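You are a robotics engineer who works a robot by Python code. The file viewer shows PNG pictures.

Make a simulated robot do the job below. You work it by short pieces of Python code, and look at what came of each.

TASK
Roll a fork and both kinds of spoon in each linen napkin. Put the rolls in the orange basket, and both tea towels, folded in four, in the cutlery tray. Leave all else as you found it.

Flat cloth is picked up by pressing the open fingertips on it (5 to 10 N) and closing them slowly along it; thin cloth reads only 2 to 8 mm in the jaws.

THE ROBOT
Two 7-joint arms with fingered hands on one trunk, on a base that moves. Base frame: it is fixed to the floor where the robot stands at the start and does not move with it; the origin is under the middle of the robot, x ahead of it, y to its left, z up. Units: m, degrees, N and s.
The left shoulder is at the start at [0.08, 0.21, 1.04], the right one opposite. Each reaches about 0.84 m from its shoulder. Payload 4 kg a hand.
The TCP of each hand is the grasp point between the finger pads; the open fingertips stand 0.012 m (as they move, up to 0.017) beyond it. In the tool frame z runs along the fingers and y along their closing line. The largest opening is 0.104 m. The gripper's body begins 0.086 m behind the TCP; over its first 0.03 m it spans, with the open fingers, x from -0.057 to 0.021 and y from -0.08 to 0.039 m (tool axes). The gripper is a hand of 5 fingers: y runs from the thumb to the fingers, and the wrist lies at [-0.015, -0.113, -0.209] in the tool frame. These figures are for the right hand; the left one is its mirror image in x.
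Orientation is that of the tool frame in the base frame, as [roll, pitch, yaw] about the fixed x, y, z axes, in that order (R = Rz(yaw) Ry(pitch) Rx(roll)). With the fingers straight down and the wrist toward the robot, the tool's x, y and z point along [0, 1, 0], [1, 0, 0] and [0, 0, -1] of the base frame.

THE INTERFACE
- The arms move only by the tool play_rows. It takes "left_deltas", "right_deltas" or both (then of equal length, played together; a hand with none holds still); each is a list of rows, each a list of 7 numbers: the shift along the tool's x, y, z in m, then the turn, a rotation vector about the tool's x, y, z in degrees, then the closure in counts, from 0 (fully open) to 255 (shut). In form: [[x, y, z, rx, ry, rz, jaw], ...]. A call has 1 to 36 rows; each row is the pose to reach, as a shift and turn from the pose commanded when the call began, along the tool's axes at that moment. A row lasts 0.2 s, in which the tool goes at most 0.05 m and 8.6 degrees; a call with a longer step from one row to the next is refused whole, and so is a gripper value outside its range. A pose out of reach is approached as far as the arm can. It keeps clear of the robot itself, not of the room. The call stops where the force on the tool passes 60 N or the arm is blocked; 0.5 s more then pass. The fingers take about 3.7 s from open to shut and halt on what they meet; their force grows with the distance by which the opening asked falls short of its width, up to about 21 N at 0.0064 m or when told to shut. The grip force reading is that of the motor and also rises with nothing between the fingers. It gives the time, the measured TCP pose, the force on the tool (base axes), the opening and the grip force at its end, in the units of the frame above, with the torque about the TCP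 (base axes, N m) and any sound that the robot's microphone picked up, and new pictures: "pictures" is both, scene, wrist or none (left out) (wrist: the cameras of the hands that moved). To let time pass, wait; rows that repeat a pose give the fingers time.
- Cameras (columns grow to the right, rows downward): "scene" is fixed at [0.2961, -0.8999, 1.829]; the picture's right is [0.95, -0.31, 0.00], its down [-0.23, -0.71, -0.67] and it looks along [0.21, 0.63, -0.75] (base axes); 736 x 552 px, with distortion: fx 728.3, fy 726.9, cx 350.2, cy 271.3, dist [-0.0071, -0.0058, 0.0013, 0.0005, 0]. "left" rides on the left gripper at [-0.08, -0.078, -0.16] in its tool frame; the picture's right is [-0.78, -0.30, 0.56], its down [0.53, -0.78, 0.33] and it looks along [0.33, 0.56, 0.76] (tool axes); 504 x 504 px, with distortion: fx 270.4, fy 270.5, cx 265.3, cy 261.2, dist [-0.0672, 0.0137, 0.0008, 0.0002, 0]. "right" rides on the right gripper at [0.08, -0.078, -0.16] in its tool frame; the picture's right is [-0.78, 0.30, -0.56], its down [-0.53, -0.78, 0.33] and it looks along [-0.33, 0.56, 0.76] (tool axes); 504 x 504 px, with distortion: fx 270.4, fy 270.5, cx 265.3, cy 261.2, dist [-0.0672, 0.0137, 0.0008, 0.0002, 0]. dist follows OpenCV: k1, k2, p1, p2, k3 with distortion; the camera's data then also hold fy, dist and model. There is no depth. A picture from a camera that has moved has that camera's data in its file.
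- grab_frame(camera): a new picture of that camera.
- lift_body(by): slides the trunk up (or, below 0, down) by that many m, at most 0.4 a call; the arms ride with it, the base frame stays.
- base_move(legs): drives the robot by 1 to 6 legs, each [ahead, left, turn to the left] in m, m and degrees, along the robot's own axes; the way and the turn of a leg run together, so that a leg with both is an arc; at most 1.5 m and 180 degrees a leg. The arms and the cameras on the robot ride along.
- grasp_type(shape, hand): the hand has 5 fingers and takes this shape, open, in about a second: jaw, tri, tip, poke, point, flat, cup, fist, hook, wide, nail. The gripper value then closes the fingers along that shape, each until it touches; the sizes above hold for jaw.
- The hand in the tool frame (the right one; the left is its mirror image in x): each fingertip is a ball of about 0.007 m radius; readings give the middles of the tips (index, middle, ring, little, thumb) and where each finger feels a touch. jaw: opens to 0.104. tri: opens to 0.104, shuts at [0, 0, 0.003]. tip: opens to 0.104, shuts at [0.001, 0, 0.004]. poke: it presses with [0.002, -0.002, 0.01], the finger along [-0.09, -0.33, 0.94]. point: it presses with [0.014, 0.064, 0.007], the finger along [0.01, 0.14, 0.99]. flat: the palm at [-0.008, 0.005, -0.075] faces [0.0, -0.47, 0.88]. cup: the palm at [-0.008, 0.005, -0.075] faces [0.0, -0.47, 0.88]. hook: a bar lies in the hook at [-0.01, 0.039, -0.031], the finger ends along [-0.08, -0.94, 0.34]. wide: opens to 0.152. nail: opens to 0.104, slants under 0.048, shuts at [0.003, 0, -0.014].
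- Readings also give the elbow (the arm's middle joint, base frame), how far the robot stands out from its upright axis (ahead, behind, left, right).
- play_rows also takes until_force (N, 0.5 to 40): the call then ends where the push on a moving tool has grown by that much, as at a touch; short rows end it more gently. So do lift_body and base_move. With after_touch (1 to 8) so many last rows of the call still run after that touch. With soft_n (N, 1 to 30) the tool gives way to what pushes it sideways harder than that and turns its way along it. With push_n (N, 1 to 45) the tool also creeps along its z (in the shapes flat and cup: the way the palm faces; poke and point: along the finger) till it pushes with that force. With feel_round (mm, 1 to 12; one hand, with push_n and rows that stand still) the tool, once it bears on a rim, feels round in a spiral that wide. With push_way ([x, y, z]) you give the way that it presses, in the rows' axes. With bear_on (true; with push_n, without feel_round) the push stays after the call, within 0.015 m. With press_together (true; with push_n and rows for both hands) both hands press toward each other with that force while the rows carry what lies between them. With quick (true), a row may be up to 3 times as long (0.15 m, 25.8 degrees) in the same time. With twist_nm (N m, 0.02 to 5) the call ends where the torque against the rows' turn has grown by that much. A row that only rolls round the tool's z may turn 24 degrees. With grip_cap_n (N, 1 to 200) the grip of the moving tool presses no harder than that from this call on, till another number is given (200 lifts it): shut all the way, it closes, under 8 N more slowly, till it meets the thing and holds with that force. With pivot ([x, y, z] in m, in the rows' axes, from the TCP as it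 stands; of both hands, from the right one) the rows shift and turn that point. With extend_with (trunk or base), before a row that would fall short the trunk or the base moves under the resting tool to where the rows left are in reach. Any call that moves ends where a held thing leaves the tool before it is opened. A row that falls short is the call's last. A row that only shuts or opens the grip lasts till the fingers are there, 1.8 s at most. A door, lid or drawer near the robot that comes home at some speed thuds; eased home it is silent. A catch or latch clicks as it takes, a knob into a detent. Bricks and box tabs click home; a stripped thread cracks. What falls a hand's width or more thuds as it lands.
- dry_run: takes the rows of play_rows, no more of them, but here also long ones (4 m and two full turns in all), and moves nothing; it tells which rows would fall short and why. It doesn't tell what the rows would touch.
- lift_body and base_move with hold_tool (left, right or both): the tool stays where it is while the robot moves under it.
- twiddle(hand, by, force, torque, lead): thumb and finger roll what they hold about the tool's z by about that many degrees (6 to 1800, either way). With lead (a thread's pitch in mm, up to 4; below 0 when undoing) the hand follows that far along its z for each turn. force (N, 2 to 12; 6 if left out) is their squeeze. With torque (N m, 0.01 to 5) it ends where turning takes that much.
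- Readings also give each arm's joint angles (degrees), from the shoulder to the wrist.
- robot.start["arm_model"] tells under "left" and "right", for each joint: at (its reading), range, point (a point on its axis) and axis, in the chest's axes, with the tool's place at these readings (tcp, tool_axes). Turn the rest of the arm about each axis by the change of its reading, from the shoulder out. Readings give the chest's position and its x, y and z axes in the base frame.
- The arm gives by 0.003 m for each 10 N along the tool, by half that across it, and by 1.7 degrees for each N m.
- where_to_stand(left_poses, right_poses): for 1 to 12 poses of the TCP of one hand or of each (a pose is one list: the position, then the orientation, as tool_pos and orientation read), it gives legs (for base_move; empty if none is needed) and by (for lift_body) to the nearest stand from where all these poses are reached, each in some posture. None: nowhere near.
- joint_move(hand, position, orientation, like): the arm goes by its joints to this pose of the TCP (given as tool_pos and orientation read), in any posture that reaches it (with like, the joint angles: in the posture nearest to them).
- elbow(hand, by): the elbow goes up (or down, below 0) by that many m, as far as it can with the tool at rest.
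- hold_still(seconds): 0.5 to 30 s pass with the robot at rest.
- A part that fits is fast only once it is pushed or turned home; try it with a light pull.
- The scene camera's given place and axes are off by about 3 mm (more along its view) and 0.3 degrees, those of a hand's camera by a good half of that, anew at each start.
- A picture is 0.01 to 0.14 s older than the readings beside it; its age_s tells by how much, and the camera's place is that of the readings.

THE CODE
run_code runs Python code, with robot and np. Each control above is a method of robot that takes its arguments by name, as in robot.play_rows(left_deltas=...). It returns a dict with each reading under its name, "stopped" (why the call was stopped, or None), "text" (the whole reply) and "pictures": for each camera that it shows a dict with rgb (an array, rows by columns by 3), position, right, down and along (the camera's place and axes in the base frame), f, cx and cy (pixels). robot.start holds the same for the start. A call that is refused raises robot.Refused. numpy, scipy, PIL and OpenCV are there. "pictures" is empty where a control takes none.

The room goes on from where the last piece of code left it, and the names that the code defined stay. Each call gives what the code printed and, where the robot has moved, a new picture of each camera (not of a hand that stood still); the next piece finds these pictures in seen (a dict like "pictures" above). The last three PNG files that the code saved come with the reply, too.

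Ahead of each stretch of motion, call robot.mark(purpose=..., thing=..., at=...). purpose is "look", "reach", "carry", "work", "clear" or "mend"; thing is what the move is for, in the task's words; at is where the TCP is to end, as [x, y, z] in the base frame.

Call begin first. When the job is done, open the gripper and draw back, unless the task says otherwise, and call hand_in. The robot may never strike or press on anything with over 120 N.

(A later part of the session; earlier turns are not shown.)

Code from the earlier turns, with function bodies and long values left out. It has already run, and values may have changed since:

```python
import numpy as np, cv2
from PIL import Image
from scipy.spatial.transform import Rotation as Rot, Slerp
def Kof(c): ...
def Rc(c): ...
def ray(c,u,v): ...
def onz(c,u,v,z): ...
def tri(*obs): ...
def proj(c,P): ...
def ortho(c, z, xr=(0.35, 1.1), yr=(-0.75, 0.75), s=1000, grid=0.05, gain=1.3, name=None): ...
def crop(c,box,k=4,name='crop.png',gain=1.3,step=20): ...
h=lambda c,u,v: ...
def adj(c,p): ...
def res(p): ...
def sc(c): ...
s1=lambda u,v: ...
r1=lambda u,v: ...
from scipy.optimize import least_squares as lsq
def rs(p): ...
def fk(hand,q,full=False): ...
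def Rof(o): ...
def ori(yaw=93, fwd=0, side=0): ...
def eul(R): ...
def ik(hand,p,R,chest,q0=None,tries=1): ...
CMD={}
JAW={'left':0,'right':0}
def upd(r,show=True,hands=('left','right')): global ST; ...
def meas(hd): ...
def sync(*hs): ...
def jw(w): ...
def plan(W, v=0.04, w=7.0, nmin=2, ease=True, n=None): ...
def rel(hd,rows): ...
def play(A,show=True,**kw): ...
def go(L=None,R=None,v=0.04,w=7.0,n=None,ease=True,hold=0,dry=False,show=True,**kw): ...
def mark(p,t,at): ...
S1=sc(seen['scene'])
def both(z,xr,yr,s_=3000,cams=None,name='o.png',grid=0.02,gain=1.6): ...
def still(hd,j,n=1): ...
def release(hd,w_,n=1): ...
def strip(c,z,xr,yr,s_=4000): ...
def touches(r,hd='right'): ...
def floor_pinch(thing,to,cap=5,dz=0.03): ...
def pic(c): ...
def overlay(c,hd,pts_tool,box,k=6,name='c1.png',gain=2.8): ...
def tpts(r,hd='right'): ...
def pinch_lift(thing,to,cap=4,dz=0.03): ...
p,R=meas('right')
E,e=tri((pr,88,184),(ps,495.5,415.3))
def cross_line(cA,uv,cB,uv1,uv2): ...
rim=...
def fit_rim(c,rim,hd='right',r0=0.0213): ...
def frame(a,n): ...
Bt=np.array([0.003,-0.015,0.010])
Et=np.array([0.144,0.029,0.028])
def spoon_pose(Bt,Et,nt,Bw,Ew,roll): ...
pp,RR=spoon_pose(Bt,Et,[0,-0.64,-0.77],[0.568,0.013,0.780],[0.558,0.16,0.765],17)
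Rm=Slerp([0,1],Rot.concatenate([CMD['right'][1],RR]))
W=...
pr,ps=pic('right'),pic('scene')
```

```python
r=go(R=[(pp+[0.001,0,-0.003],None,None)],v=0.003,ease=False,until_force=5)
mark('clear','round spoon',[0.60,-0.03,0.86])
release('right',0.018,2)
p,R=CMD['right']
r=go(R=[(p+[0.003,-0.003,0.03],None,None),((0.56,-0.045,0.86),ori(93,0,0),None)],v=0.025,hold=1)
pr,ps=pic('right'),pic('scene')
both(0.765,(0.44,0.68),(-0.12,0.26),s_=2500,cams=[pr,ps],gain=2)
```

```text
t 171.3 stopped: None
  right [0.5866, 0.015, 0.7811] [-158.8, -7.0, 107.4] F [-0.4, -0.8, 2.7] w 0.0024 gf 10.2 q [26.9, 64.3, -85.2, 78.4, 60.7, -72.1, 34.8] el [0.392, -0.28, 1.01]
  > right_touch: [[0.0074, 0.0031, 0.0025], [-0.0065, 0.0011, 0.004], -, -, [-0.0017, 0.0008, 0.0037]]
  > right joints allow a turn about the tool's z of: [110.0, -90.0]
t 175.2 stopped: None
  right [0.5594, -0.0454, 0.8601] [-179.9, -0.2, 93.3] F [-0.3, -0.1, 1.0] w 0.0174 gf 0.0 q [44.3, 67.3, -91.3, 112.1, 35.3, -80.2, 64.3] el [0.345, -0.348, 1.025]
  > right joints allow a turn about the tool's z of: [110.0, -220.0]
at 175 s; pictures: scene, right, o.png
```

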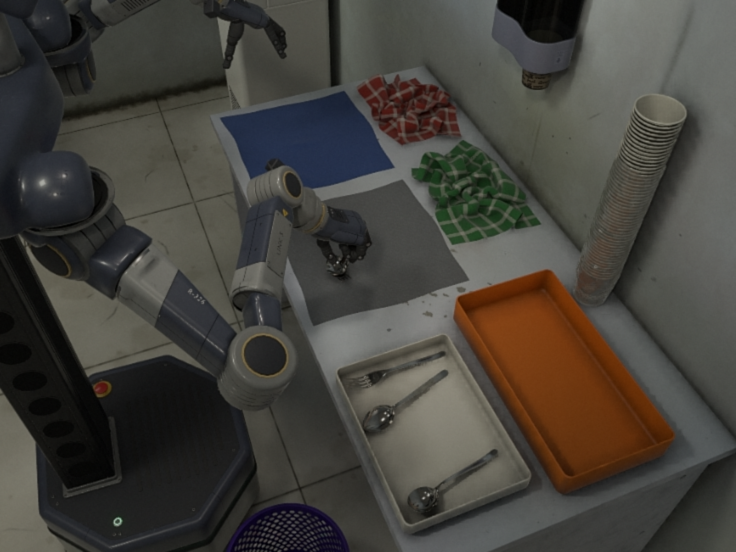

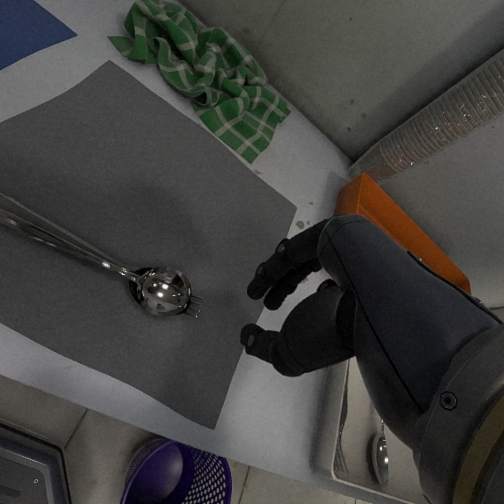

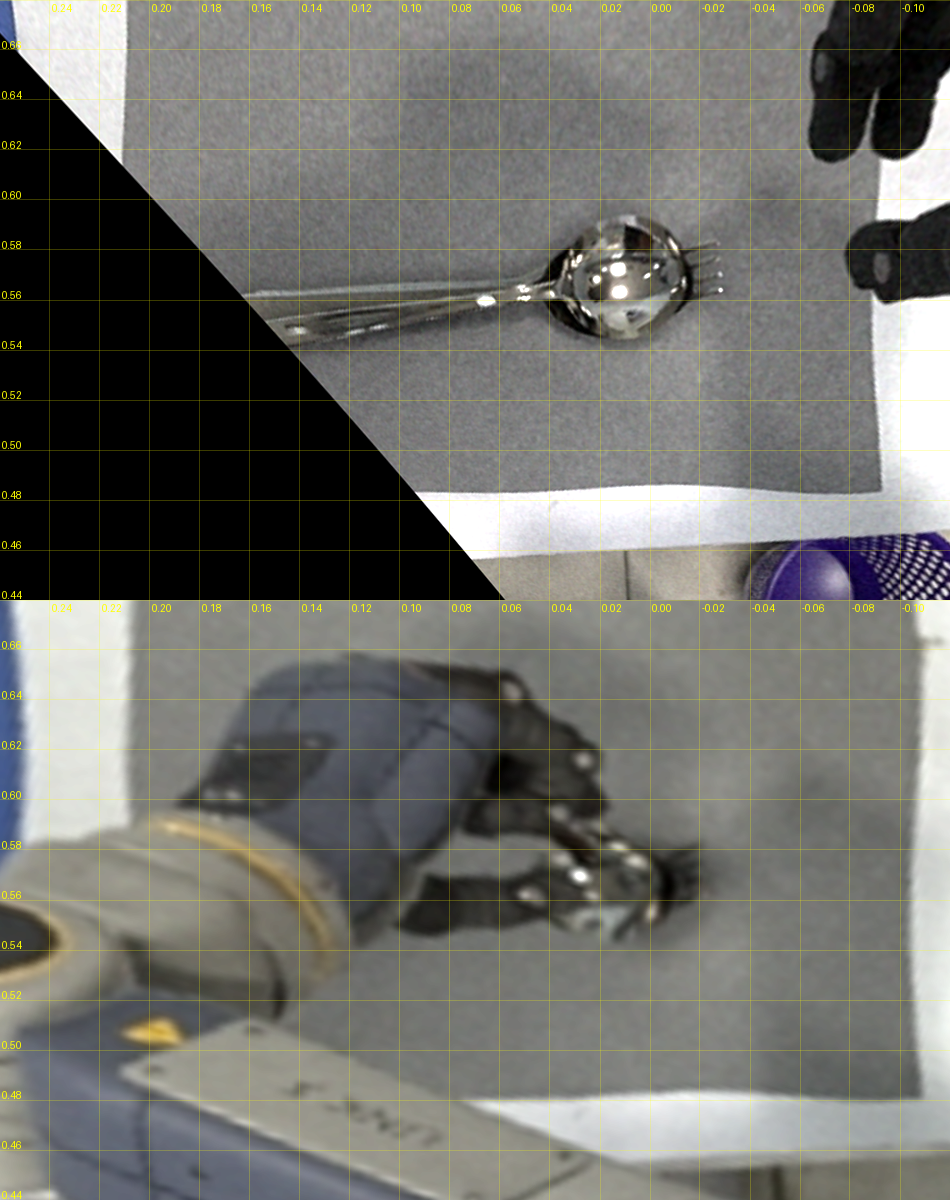

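```python
mark('reach','linen napkin',[0.511,-0.053,0.763])
upd(robot.grasp_type(shape='tri',hand='left'),False);JAW['left']=0;sync('left')
WL=[((0.505,0.23,0.87),ori(93),jw(0.04)),((0.500,0.192,0.785),ori(93,-1.5),jw(0.028))]
WR=[((0.52,-0.052,0.83),ori(93),jw(0.028)),((0.512,-0.053,0.785),ori(93,-1.5),jw(0.028))]
go(L=WL,R=WR,dry=True)
r=go(L=WL,R=WR,v=0.035,hold=1)
pl,pr,ps=pic('left'),pic('right'),pic('scene')
both(0.751,(0.43,0.62),(-0.12,0.26),s_=2500,cams=[pl,pr],gain=2)
```

```text
13 rows; every row is in reach
left fingertips at the last pose, as now bent (base frame): [[0.558, 0.187, 0.78], [0.558, 0.204, 0.779], [0.492, 0.216, 0.838], [0.491, 0.227, 0.842], [0.441, 0.188, 0.784]]
right fingertips at the last pose, as now bent (base frame): [[0.527, -0.045, 0.78], [0.528, -0.062, 0.78], [0.507, -0.079, 0.841], [0.507, -0.09, 0.847], [0.495, -0.054, 0.782]]
t 179.4 stopped: None
  left [0.4997, 0.1911, 0.785] [-178.5, 0.2, 92.9] F [-0.3, 0.5, 1.2] w 0.0257 gf 0.1 q [52.0, 54.4, -107.1, 116.6, 17.1, -81.6, 73.7] el [0.296, 0.486, 0.971]
  right [0.5115, -0.0541, 0.7848] [-178.7, 0.0, 93.1] F [-0.2, -0.1, 0.5] w 0.0266 gf 0.0 q [53.0, 58.3, -107.5, 115.0, 21.1, -74.8, 69.0] el [0.301, -0.358, 0.989]
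  > left joints allow a turn about the tool's z of: [60.0, -40.0]
  > right joints allow a turn about the tool's z of: [50.0, -50.0]
at 179 s; pictures: scene, right, left, o.png
```

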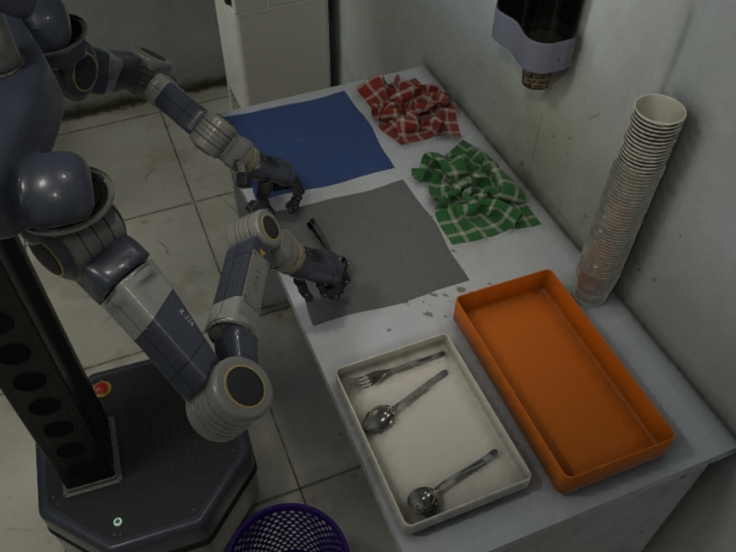

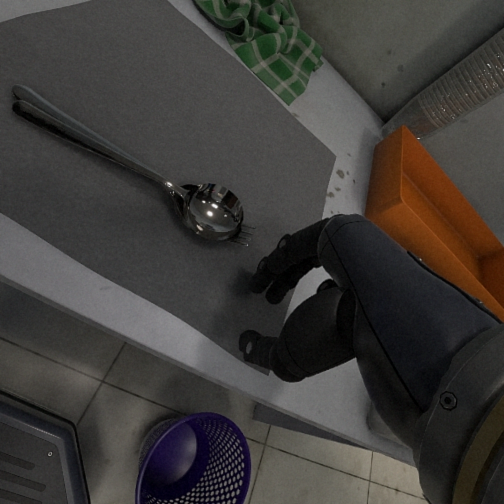

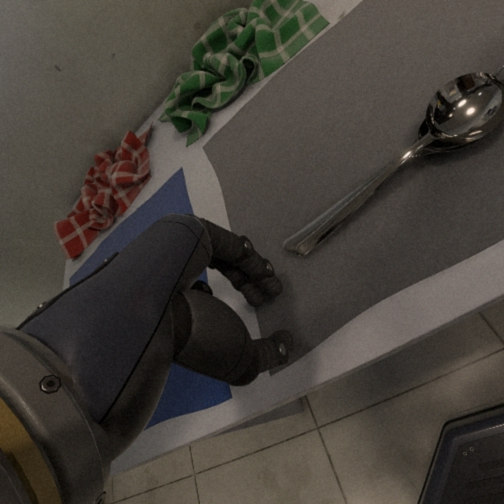

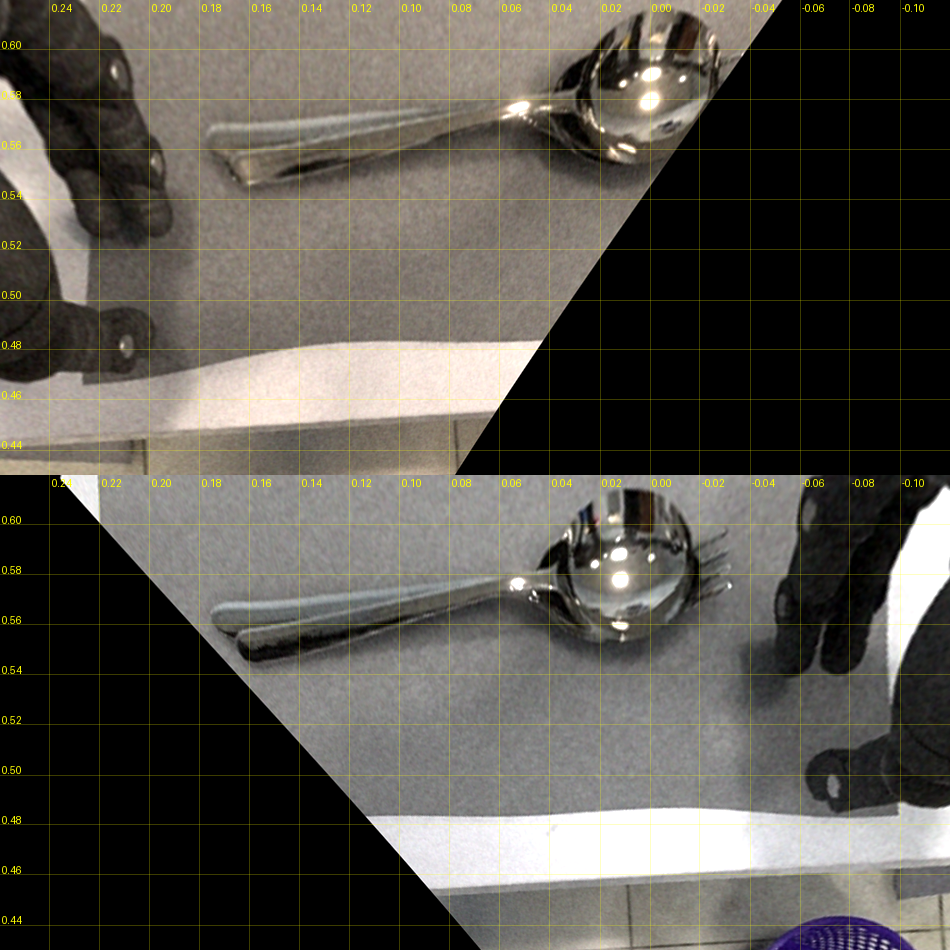

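```python
def cloth_pinch(hands,shift,N=7,n=8,cap=15):
    # press, then shut slowly while shifting by `shift` (base frame) per hand
    r=play({hd:[(*CMD[hd],JAW[hd])]*4 for hd in hands},push_n=N)
    A={}
    for hd in hands:
        p,R=CMD[hd];j0=JAW[hd];s_=np.array(shift[hd] if isinstance(shift,dict) else shift,float)
        A[hd]=[(p+s_*(i/n),R,j0+(255-j0)*i/n) for i in range(1,n+1)];A[hd]+=[A[hd][-1]]*3
    r=play(A,push_n=N,grip_cap_n=cap)
    for hd in hands:print(hd,r[hd+'_fingertips'])
    return r
r=go(L=[((0.499,0.196,0.7635),None,None)],R=[((0.512,-0.054,0.7635),None,None)],v=0.01,show=False)
mark('work','linen napkin',[0.525,-0.053,0.762])
r=cloth_pinch(('left','right'),[0.013,0.0007,0])
pl,pr=pic('left'),pic('right')
a=crop(pl,(180,220,380,420),k=4,name=None,gain=2.5);b=crop(pr,(140,220,340,420),k=4,name=None,gain=2.5)
def side(ims,name='c1.png'):
    I=Image.new('RGB',(sum(m.width for m in ims),max(m.height for m in ims)));x=0
    for m in ims:I.paste(m,(x,0));x+=m.width
    I.save(name)
side([a,b])
```

```text
t 182.1 stopped: None
  left [0.4995, 0.1955, 0.7627] [-178.8, 0.2, 92.9] F [-1.3, 0.2, 6.3] w 0.0277 gf 0.2 q [54.4, 52.8, -111.1, 114.3, 13.8, -77.7, 74.2] el [0.285, 0.488, 0.965]
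  right [0.5121, -0.0552, 0.7622] [-179.0, -0.1, 93.1] F [-0.1, -1.5, 5.3] w 0.0279 gf 0.0 q [53.9, 56.8, -111.1, 112.4, 17.8, -71.3, 70.3] el [0.296, -0.358, 0.982]
  > left_mean force: [-1.13, 0.21, 4.87]
  > right_mean force: [0.04, -1.17, 4.73]
  > left joints allow a turn about the tool's z of: [50.0, -50.0]
  > right joints allow a turn about the tool's z of: [110.0, -50.0]
t 184.6 stopped: stopped in row 10 (left hand): the held thing left the tool; the commanded pose is now the measured one
  left [0.5114, 0.1961, 0.762] [-178.7, 0.3, 92.9] F [0.4, 1.1, 7.4] w 0.0 gf 0.1 q [53.2, 53.1, -108.9, 112.1, 15.3, -76.7, 72.8] el [0.29, 0.486, 0.966]
  right [0.5249, -0.0541, 0.7608] [-178.9, -0.3, 93.1] F [-0.6, 0.2, 3.6] w 0.0066 gf 15.2 q [52.5, 57.0, -109.2, 109.9, 19.3, -70.0, 68.9] el [0.301, -0.354, 0.982]
  > left_mean force: [-0.65, -0.03, 6.52]
  > right_mean force: [-1.3, 0.32, 5.67]
  > left joints allow a turn about the tool's z of: [50.0, -50.0]
  > right joints allow a turn about the tool's z of: [60.0, -50.0]
  > stopped in row 10 (left hand): the held thing left the tool; the commanded pose is now the measured one
left [[-0.0088, 0.0058, 0.0034], [0.0089, 0.004, 0.004], [0.0252, -0.0077, -0.0566], [0.0357, -0.0077, -0.0631], [0.0002, -0.005, 0.0028]]
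right [[0.0084, 0.0079, 0.0023], [-0.0087, 0.0062, 0.0007], [-0.0253, -0.005, -0.0662], [-0.0364, -0.0048, -0.0705], [0.0004, 0.0003, -0.0012]]
at 185 s; pictures: scene, right, left, c1.png
```

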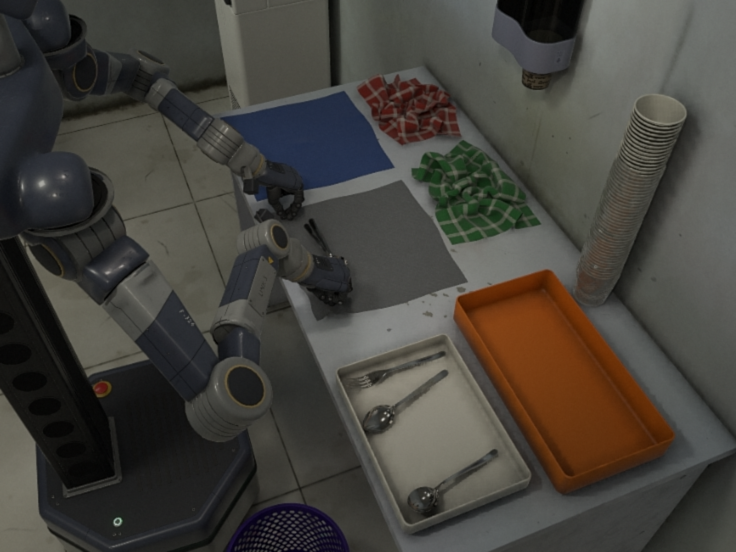

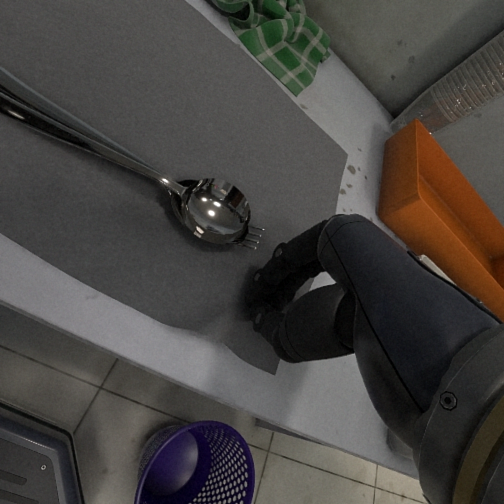

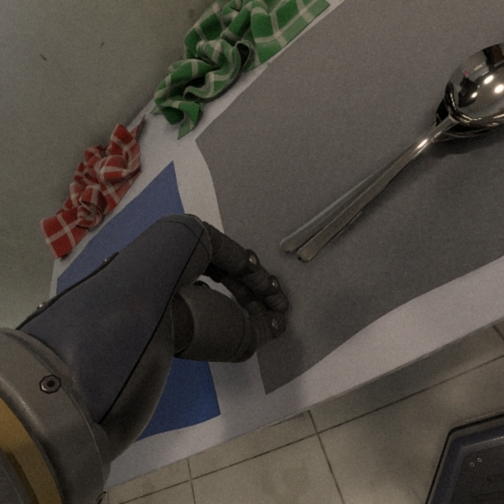

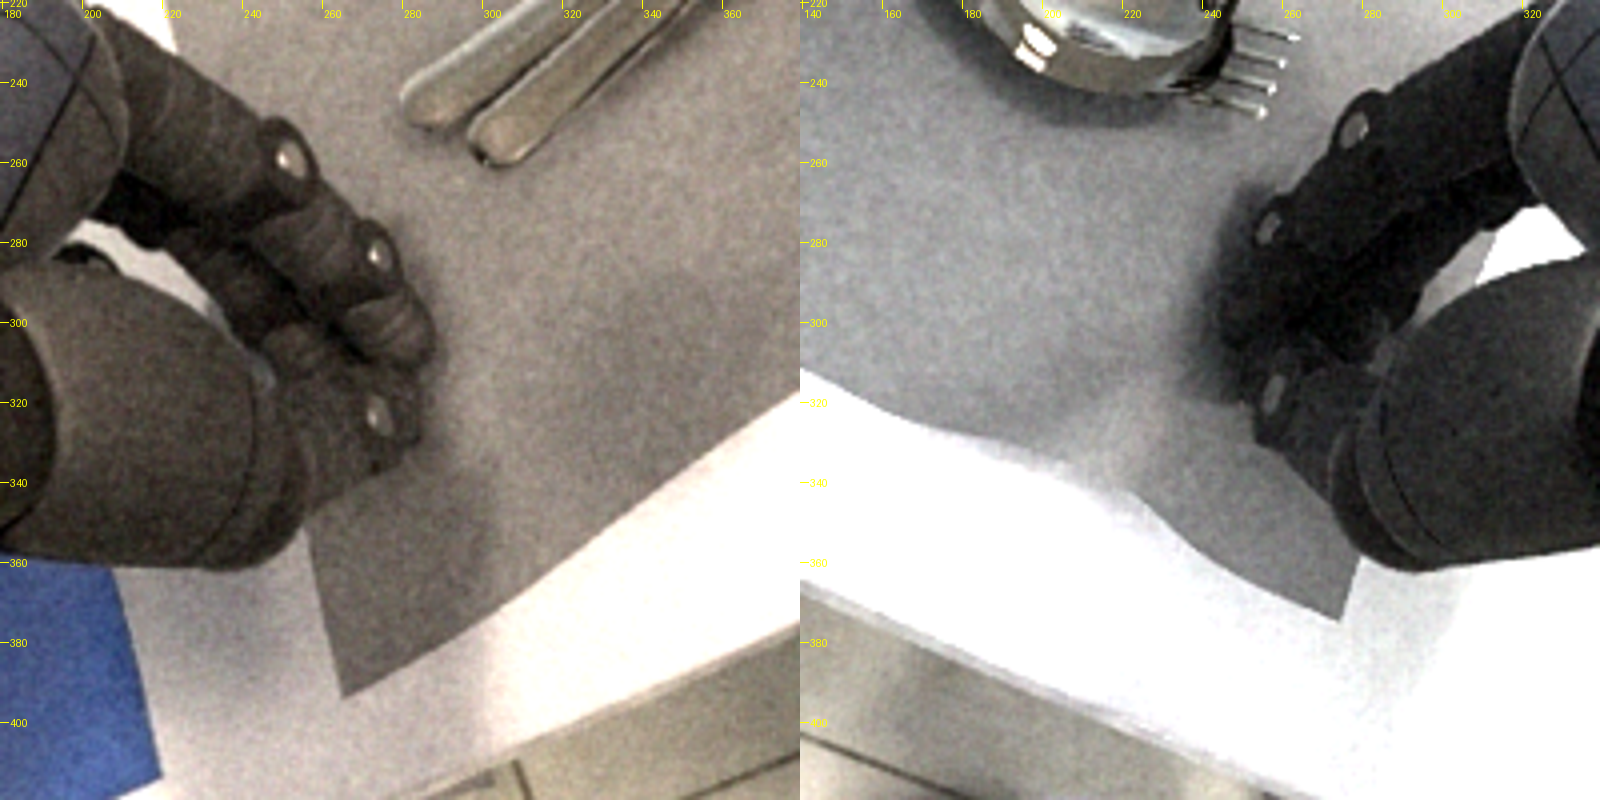

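```python
mark('mend','linen napkin',[0.522,0.196,0.762])
r=go(L=[((0.511,0.196,0.768),ori(93,2),jw(0.012)),((0.507,0.196,0.768),ori(93,2),jw(0.036))],hold=1,show=False)
r=go(L=[((0.507,0.196,0.7635),ori(93,2),None)],show=False)
r=cloth_pinch(('left',),[0.015,0.0007,0],N=8,n=10)
pl,pr=pic('left'),pic('right')
a=crop(pl,(180,220,380,420),k=4,name=None,gain=2.5);b=crop(pr,(140,220,340,420),k=4,name=None,gain=2.5);side([a,b])
print(r['right_grip_width'],r['right_grip_force'])
```

```text
t 188.5 stopped: None
  left [0.5073, 0.1957, 0.763] [178.5, 0.1, 92.9] F [-0.6, 0.7, 8.4] w 0.035 gf 0.0 q [54.8, 52.1, -111.9, 113.9, 10.0, -76.7, 74.9] el [0.283, 0.487, 0.962]
  > left_mean force: [-0.5, 0.2, 6.94]
  > left_touch: [-, -, -, -, [-0.0032, -0.0287, 0.0119]]
  > right_mean force: [0.27, -0.4, 4.17]
  > left joints allow a turn about the tool's z of: [70.0, -50.0]
t 191.3 stopped: None
  left [0.5218, 0.1948, 0.7617] [178.0, 0.2, 92.8] F [-2.6, -1.4, 7.8] w 0.0081 gf 15.1 q [53.4, 52.1, -109.9, 111.4, 10.8, -75.1, 73.8] el [0.288, 0.484, 0.962]
  > left_mean force: [-2.91, -0.97, 8.38]
  > right_mean force: [0.74, -0.28, 3.2]
  > left joints allow a turn about the tool's z of: [60.0, -50.0]
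left [[-0.0088, 0.0097, 0.0034], [0.0091, 0.008, 0.0036], [0.0247, -0.0041, -0.0661], [0.0369, -0.0056, -0.071], [-0.0015, -0.0036, -0.0004]]
0.0044 14.4
at 191 s; pictures: scene, left, c1.png
```

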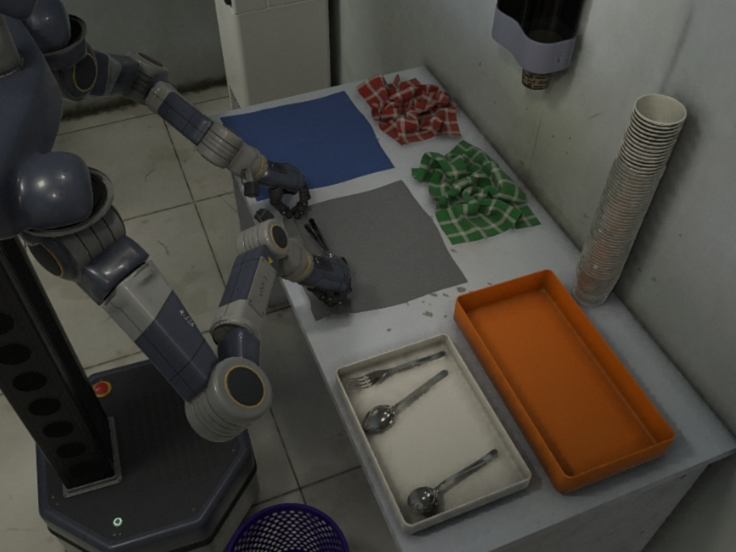

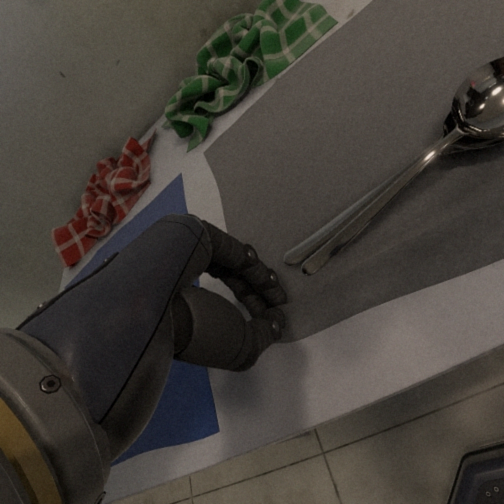

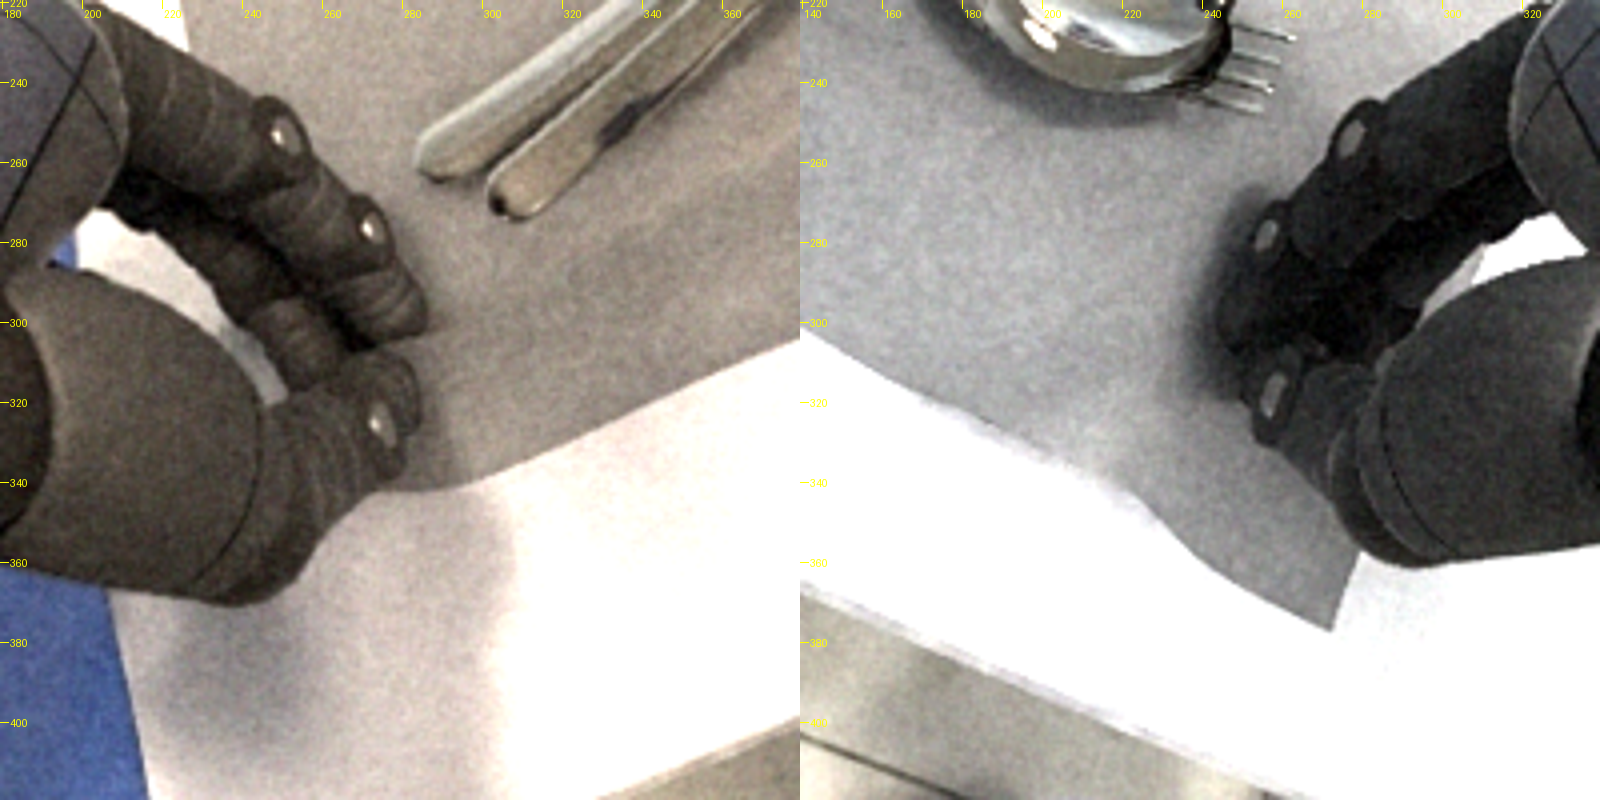

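```python
mark('work','linen napkin',[0.60,-0.053,0.78])
r=go(L=[((0.524,0.197,0.785),ori(93,0),255),((0.545,0.197,0.805),ori(93,-8),255)],R=[((0.530,-0.054,0.785),ori(93,-2),255),((0.555,-0.054,0.805),ori(93,-8),255)],v=0.01,hold=1)
```

```text
t 192.2 stopped: stopped in row 3 (right hand): the held thing left the tool; the commanded pose is now the measured one
  left [0.523, 0.1975, 0.7779] [179.8, 0.1, 92.9] F [-0.6, -0.6, -0.6] w 0.0079 gf 15.3 q [52.4, 53.7, -105.9, 112.8, 15.9, -77.9, 71.3] el [0.294, 0.485, 0.967]
  right [0.5279, -0.0536, 0.78] [-178.1, 0.1, 93.1] F [-0.6, -0.1, -0.2] w 0.0 gf 3.3 q [50.8, 58.7, -105.4, 111.3, 23.3, -73.3, 67.4] el [0.31, -0.354, 0.989]
  > left joints allow a turn about the tool's z of: [50.0, -50.0]
  > right joints allow a turn about the tool's z of: [110.0, -50.0]
  > stopped in row 3 (right hand): the held thing left the tool; the commanded pose is now the measured one
at 192 s; pictures: scene, right, left
```

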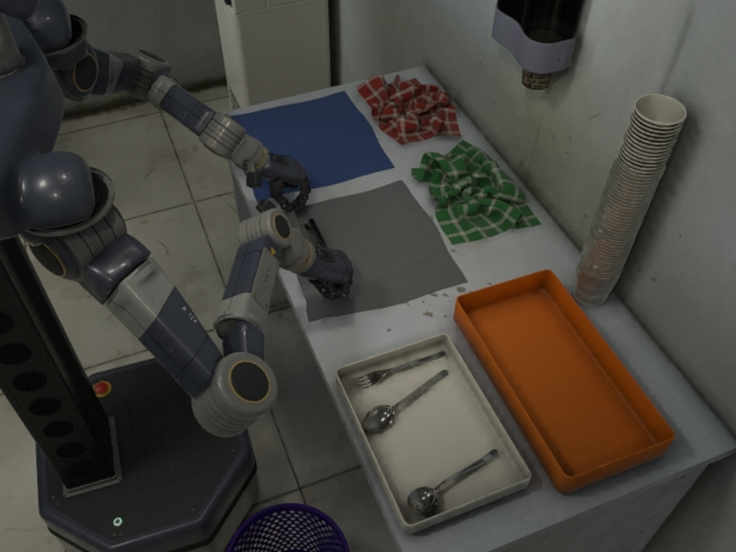

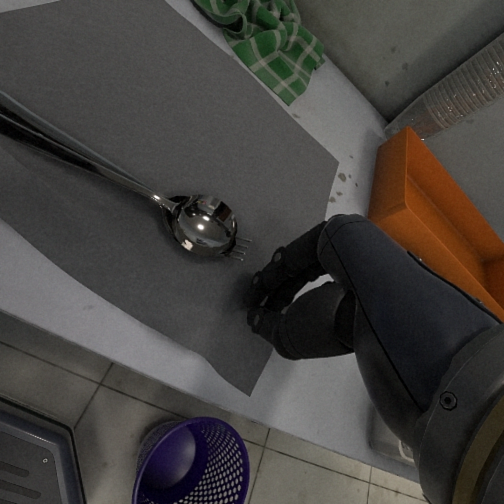

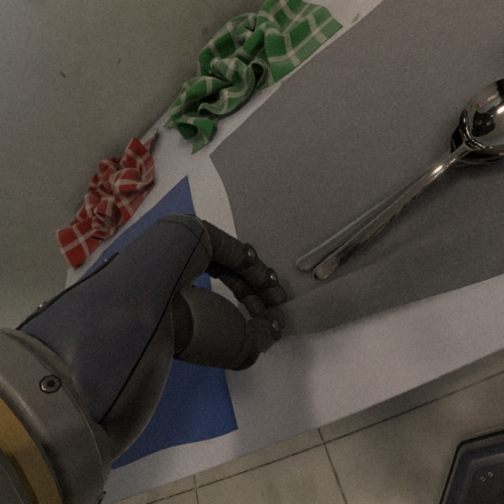

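```python
pr=pic('right');pl=pic('left')
both(0.751,(0.43,0.62),(-0.12,0.26),s_=2500,cams=[pl,pr],gain=2)
```

```text
at 194 s; pictures: o.png
```

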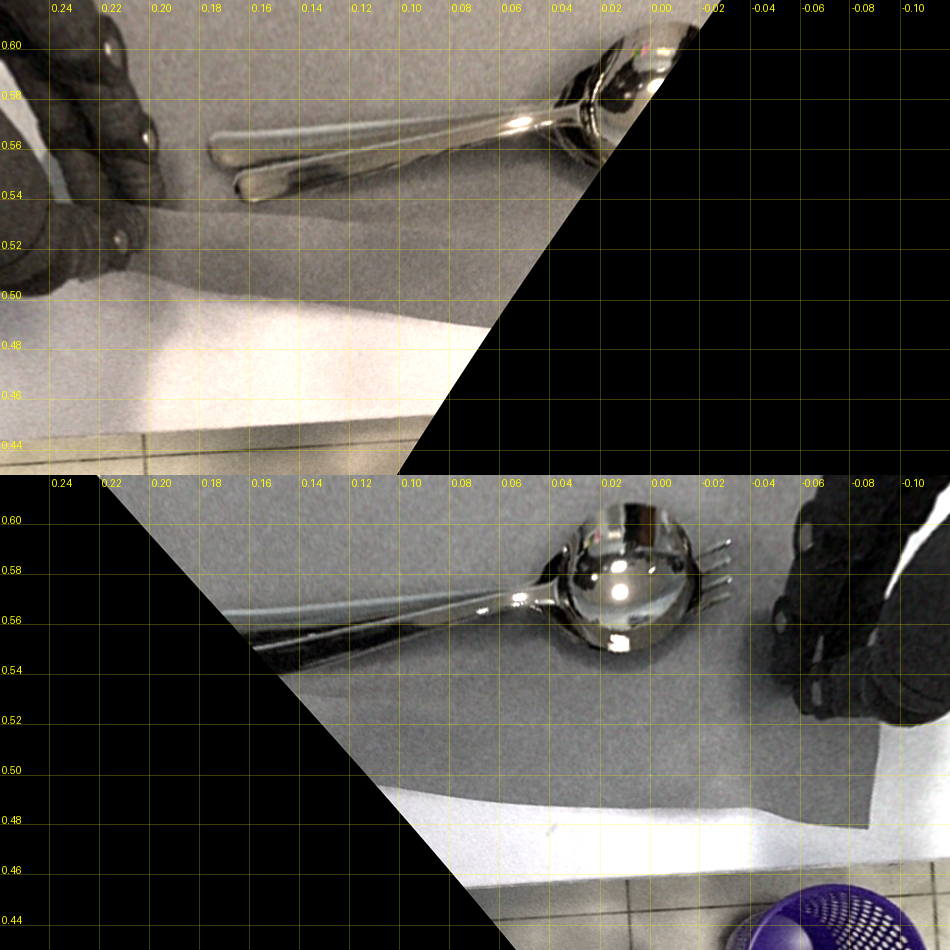

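```python
mark('mend','linen napkin',[0.535,-0.055,0.762])
r=go(R=[((0.520,-0.055,0.775),ori(93,2),jw(0.037)),((0.520,-0.055,0.7635),ori(93,2),jw(0.037))],hold=1,show=False)
r=cloth_pinch(('right',),[0.015,0.0007,0],N=8,n=10)
pl,pr=pic('left'),pic('right')
a=crop(pl,(180,220,380,420),k=4,name=None,gain=2.5);b=crop(pr,(140,220,340,420),k=4,name=None,gain=2.5);side([a,b])
print(r['left_grip_width'],r['left_grip_force'])
```

```text
t 197.8 stopped: None
  right [0.5199, -0.0543, 0.7631] [178.4, 0.0, 93.0] F [-1.0, -1.1, 8.6] w 0.0367 gf 0.0 q [54.6, 55.4, -111.4, 112.2, 14.0, -70.4, 70.4] el [0.291, -0.356, 0.976]
  > left_mean force: [-0.63, -0.6, -0.55]
  > right_mean force: [-0.69, -0.77, 6.75]
  > right joints allow a turn about the tool's z of: [60.0, -60.0]
t 200.7 stopped: None
  right [0.5357, -0.0526, 0.7607] [177.9, -0.2, 93.1] F [-1.5, -0.3, 8.5] w 0.0079 gf 15.2 q [52.9, 55.3, -109.5, 109.2, 14.7, -68.6, 69.3] el [0.297, -0.352, 0.975]
  > left_mean force: [-0.67, -0.62, -0.54]
  > right_mean force: [-1.67, -1.02, 8.2]
  > right joints allow a turn about the tool's z of: [110.0, -50.0]
right [[0.0077, 0.0064, 0.0033], [-0.0086, 0.0079, 0.002], [-0.0246, -0.0053, -0.0657], [-0.0367, -0.005, -0.0696], [0.0003, -0.0043, -0.0003]]
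0.0077 14.9
at 201 s; pictures: scene, right, c1.png
```

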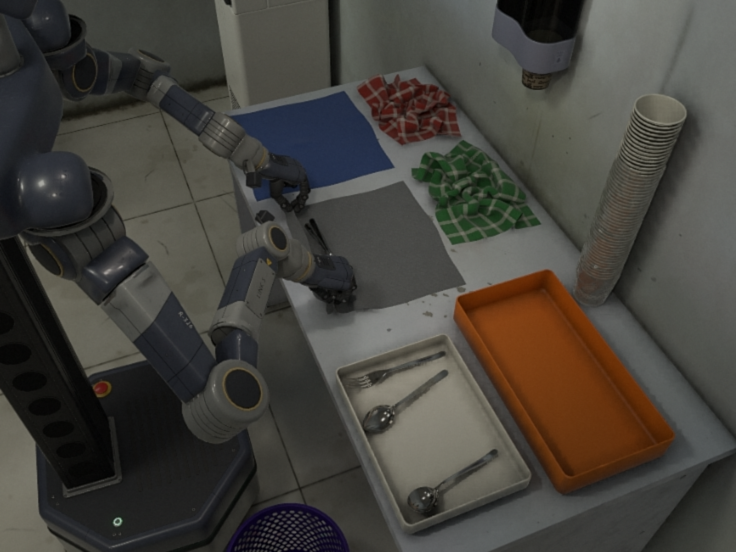

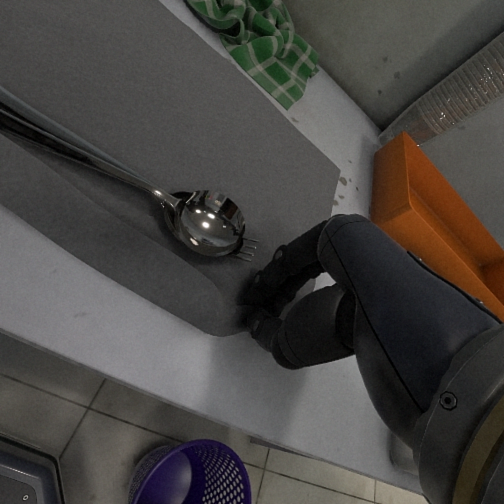

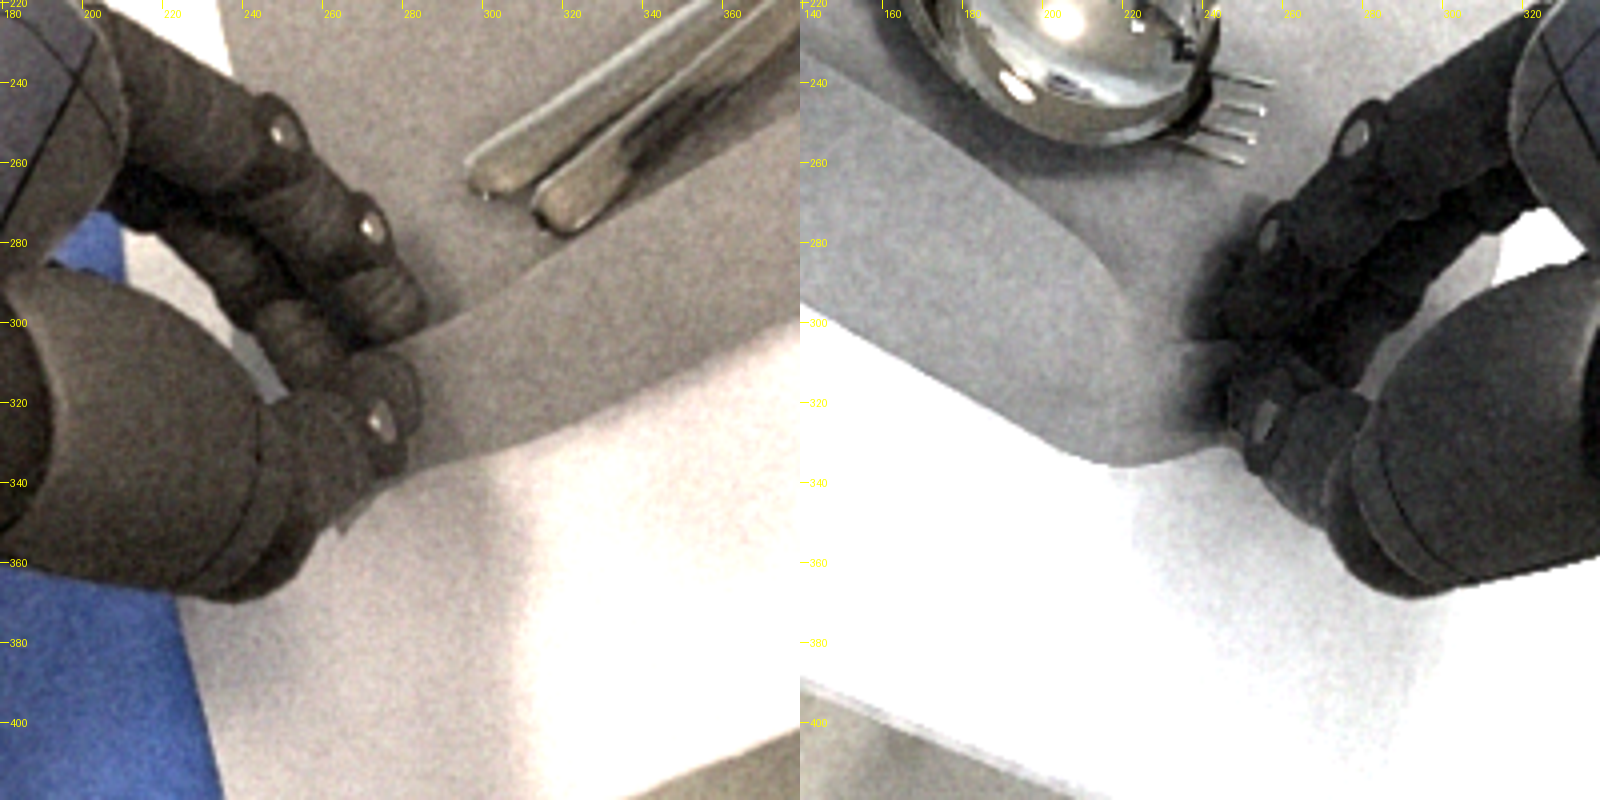

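```python
mark('work','linen napkin',[0.635,-0.053,0.78])
r=go(L=[((0.528,0.197,0.786),ori(93,-2),255),((0.548,0.197,0.799),ori(93,-6),255),((0.575,0.198,0.803),ori(93,-12),255)],
     R=[((0.540,-0.053,0.782),ori(93,-2),255),((0.560,-0.053,0.798),ori(93,-6),255),((0.588,-0.052,0.803),ori(93,-12),255)],v=0.007,hold=1)
```

```text
t 203.9 stopped: None
  left [0.575, 0.1979, 0.8028] [-168.1, -0.1, 92.8] F [0.1, 0.9, 0.3] w 0.0077 gf 14.9 q [40.0, 61.5, -88.2, 97.0, 40.4, -81.6, 58.7] el [0.348, 0.464, 0.997]
  right [0.5884, -0.0529, 0.7993] [-168.0, 0.2, 92.9] F [-1.4, -0.5, 1.1] w 0.0035 gf 14.9 q [38.6, 65.4, -90.6, 93.5, 45.1, -75.8, 54.4] el [0.361, -0.326, 1.016]
  > left joints allow a turn about the tool's z of: [160.0, -150.0]
  > right joints allow a turn about the tool's z of: [130.0, -140.0]
at 204 s; pictures: scene, right, left
```

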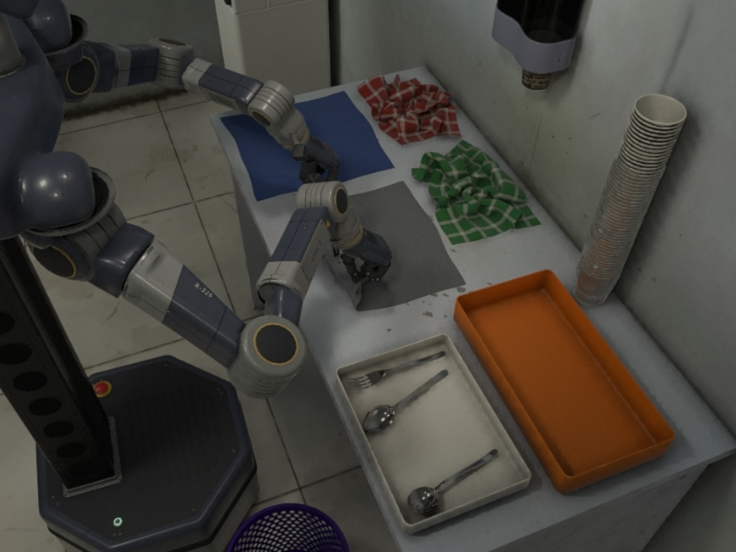

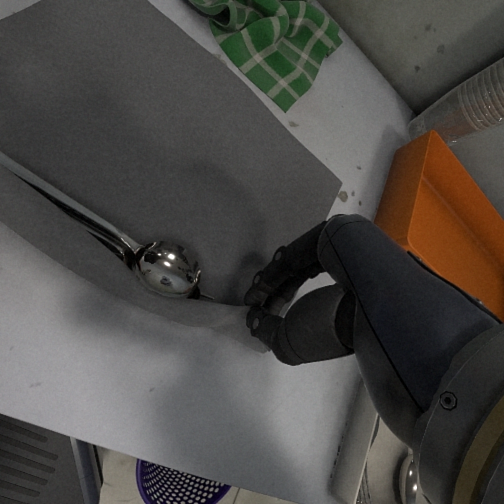

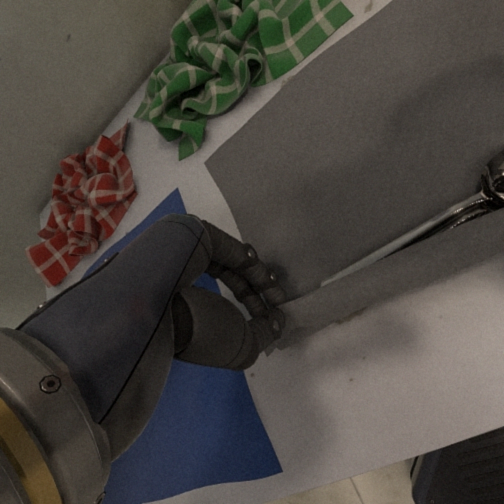

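```python
pl,pr,ps=pic('left'),pic('right'),pic('scene')
both(0.765,(0.48,0.70),(-0.12,0.26),s_=2500,cams=[pl,pr],gain=2.2)
crop(pr,(0,130,330,400),k=4,name='c1.png',gain=2.5)
crop(ps,(300,220,420,330),k=8,name='c2.png',gain=2,step=10)
```

```text
at 206 s; pictures: o.png, c1.png, c2.png
```

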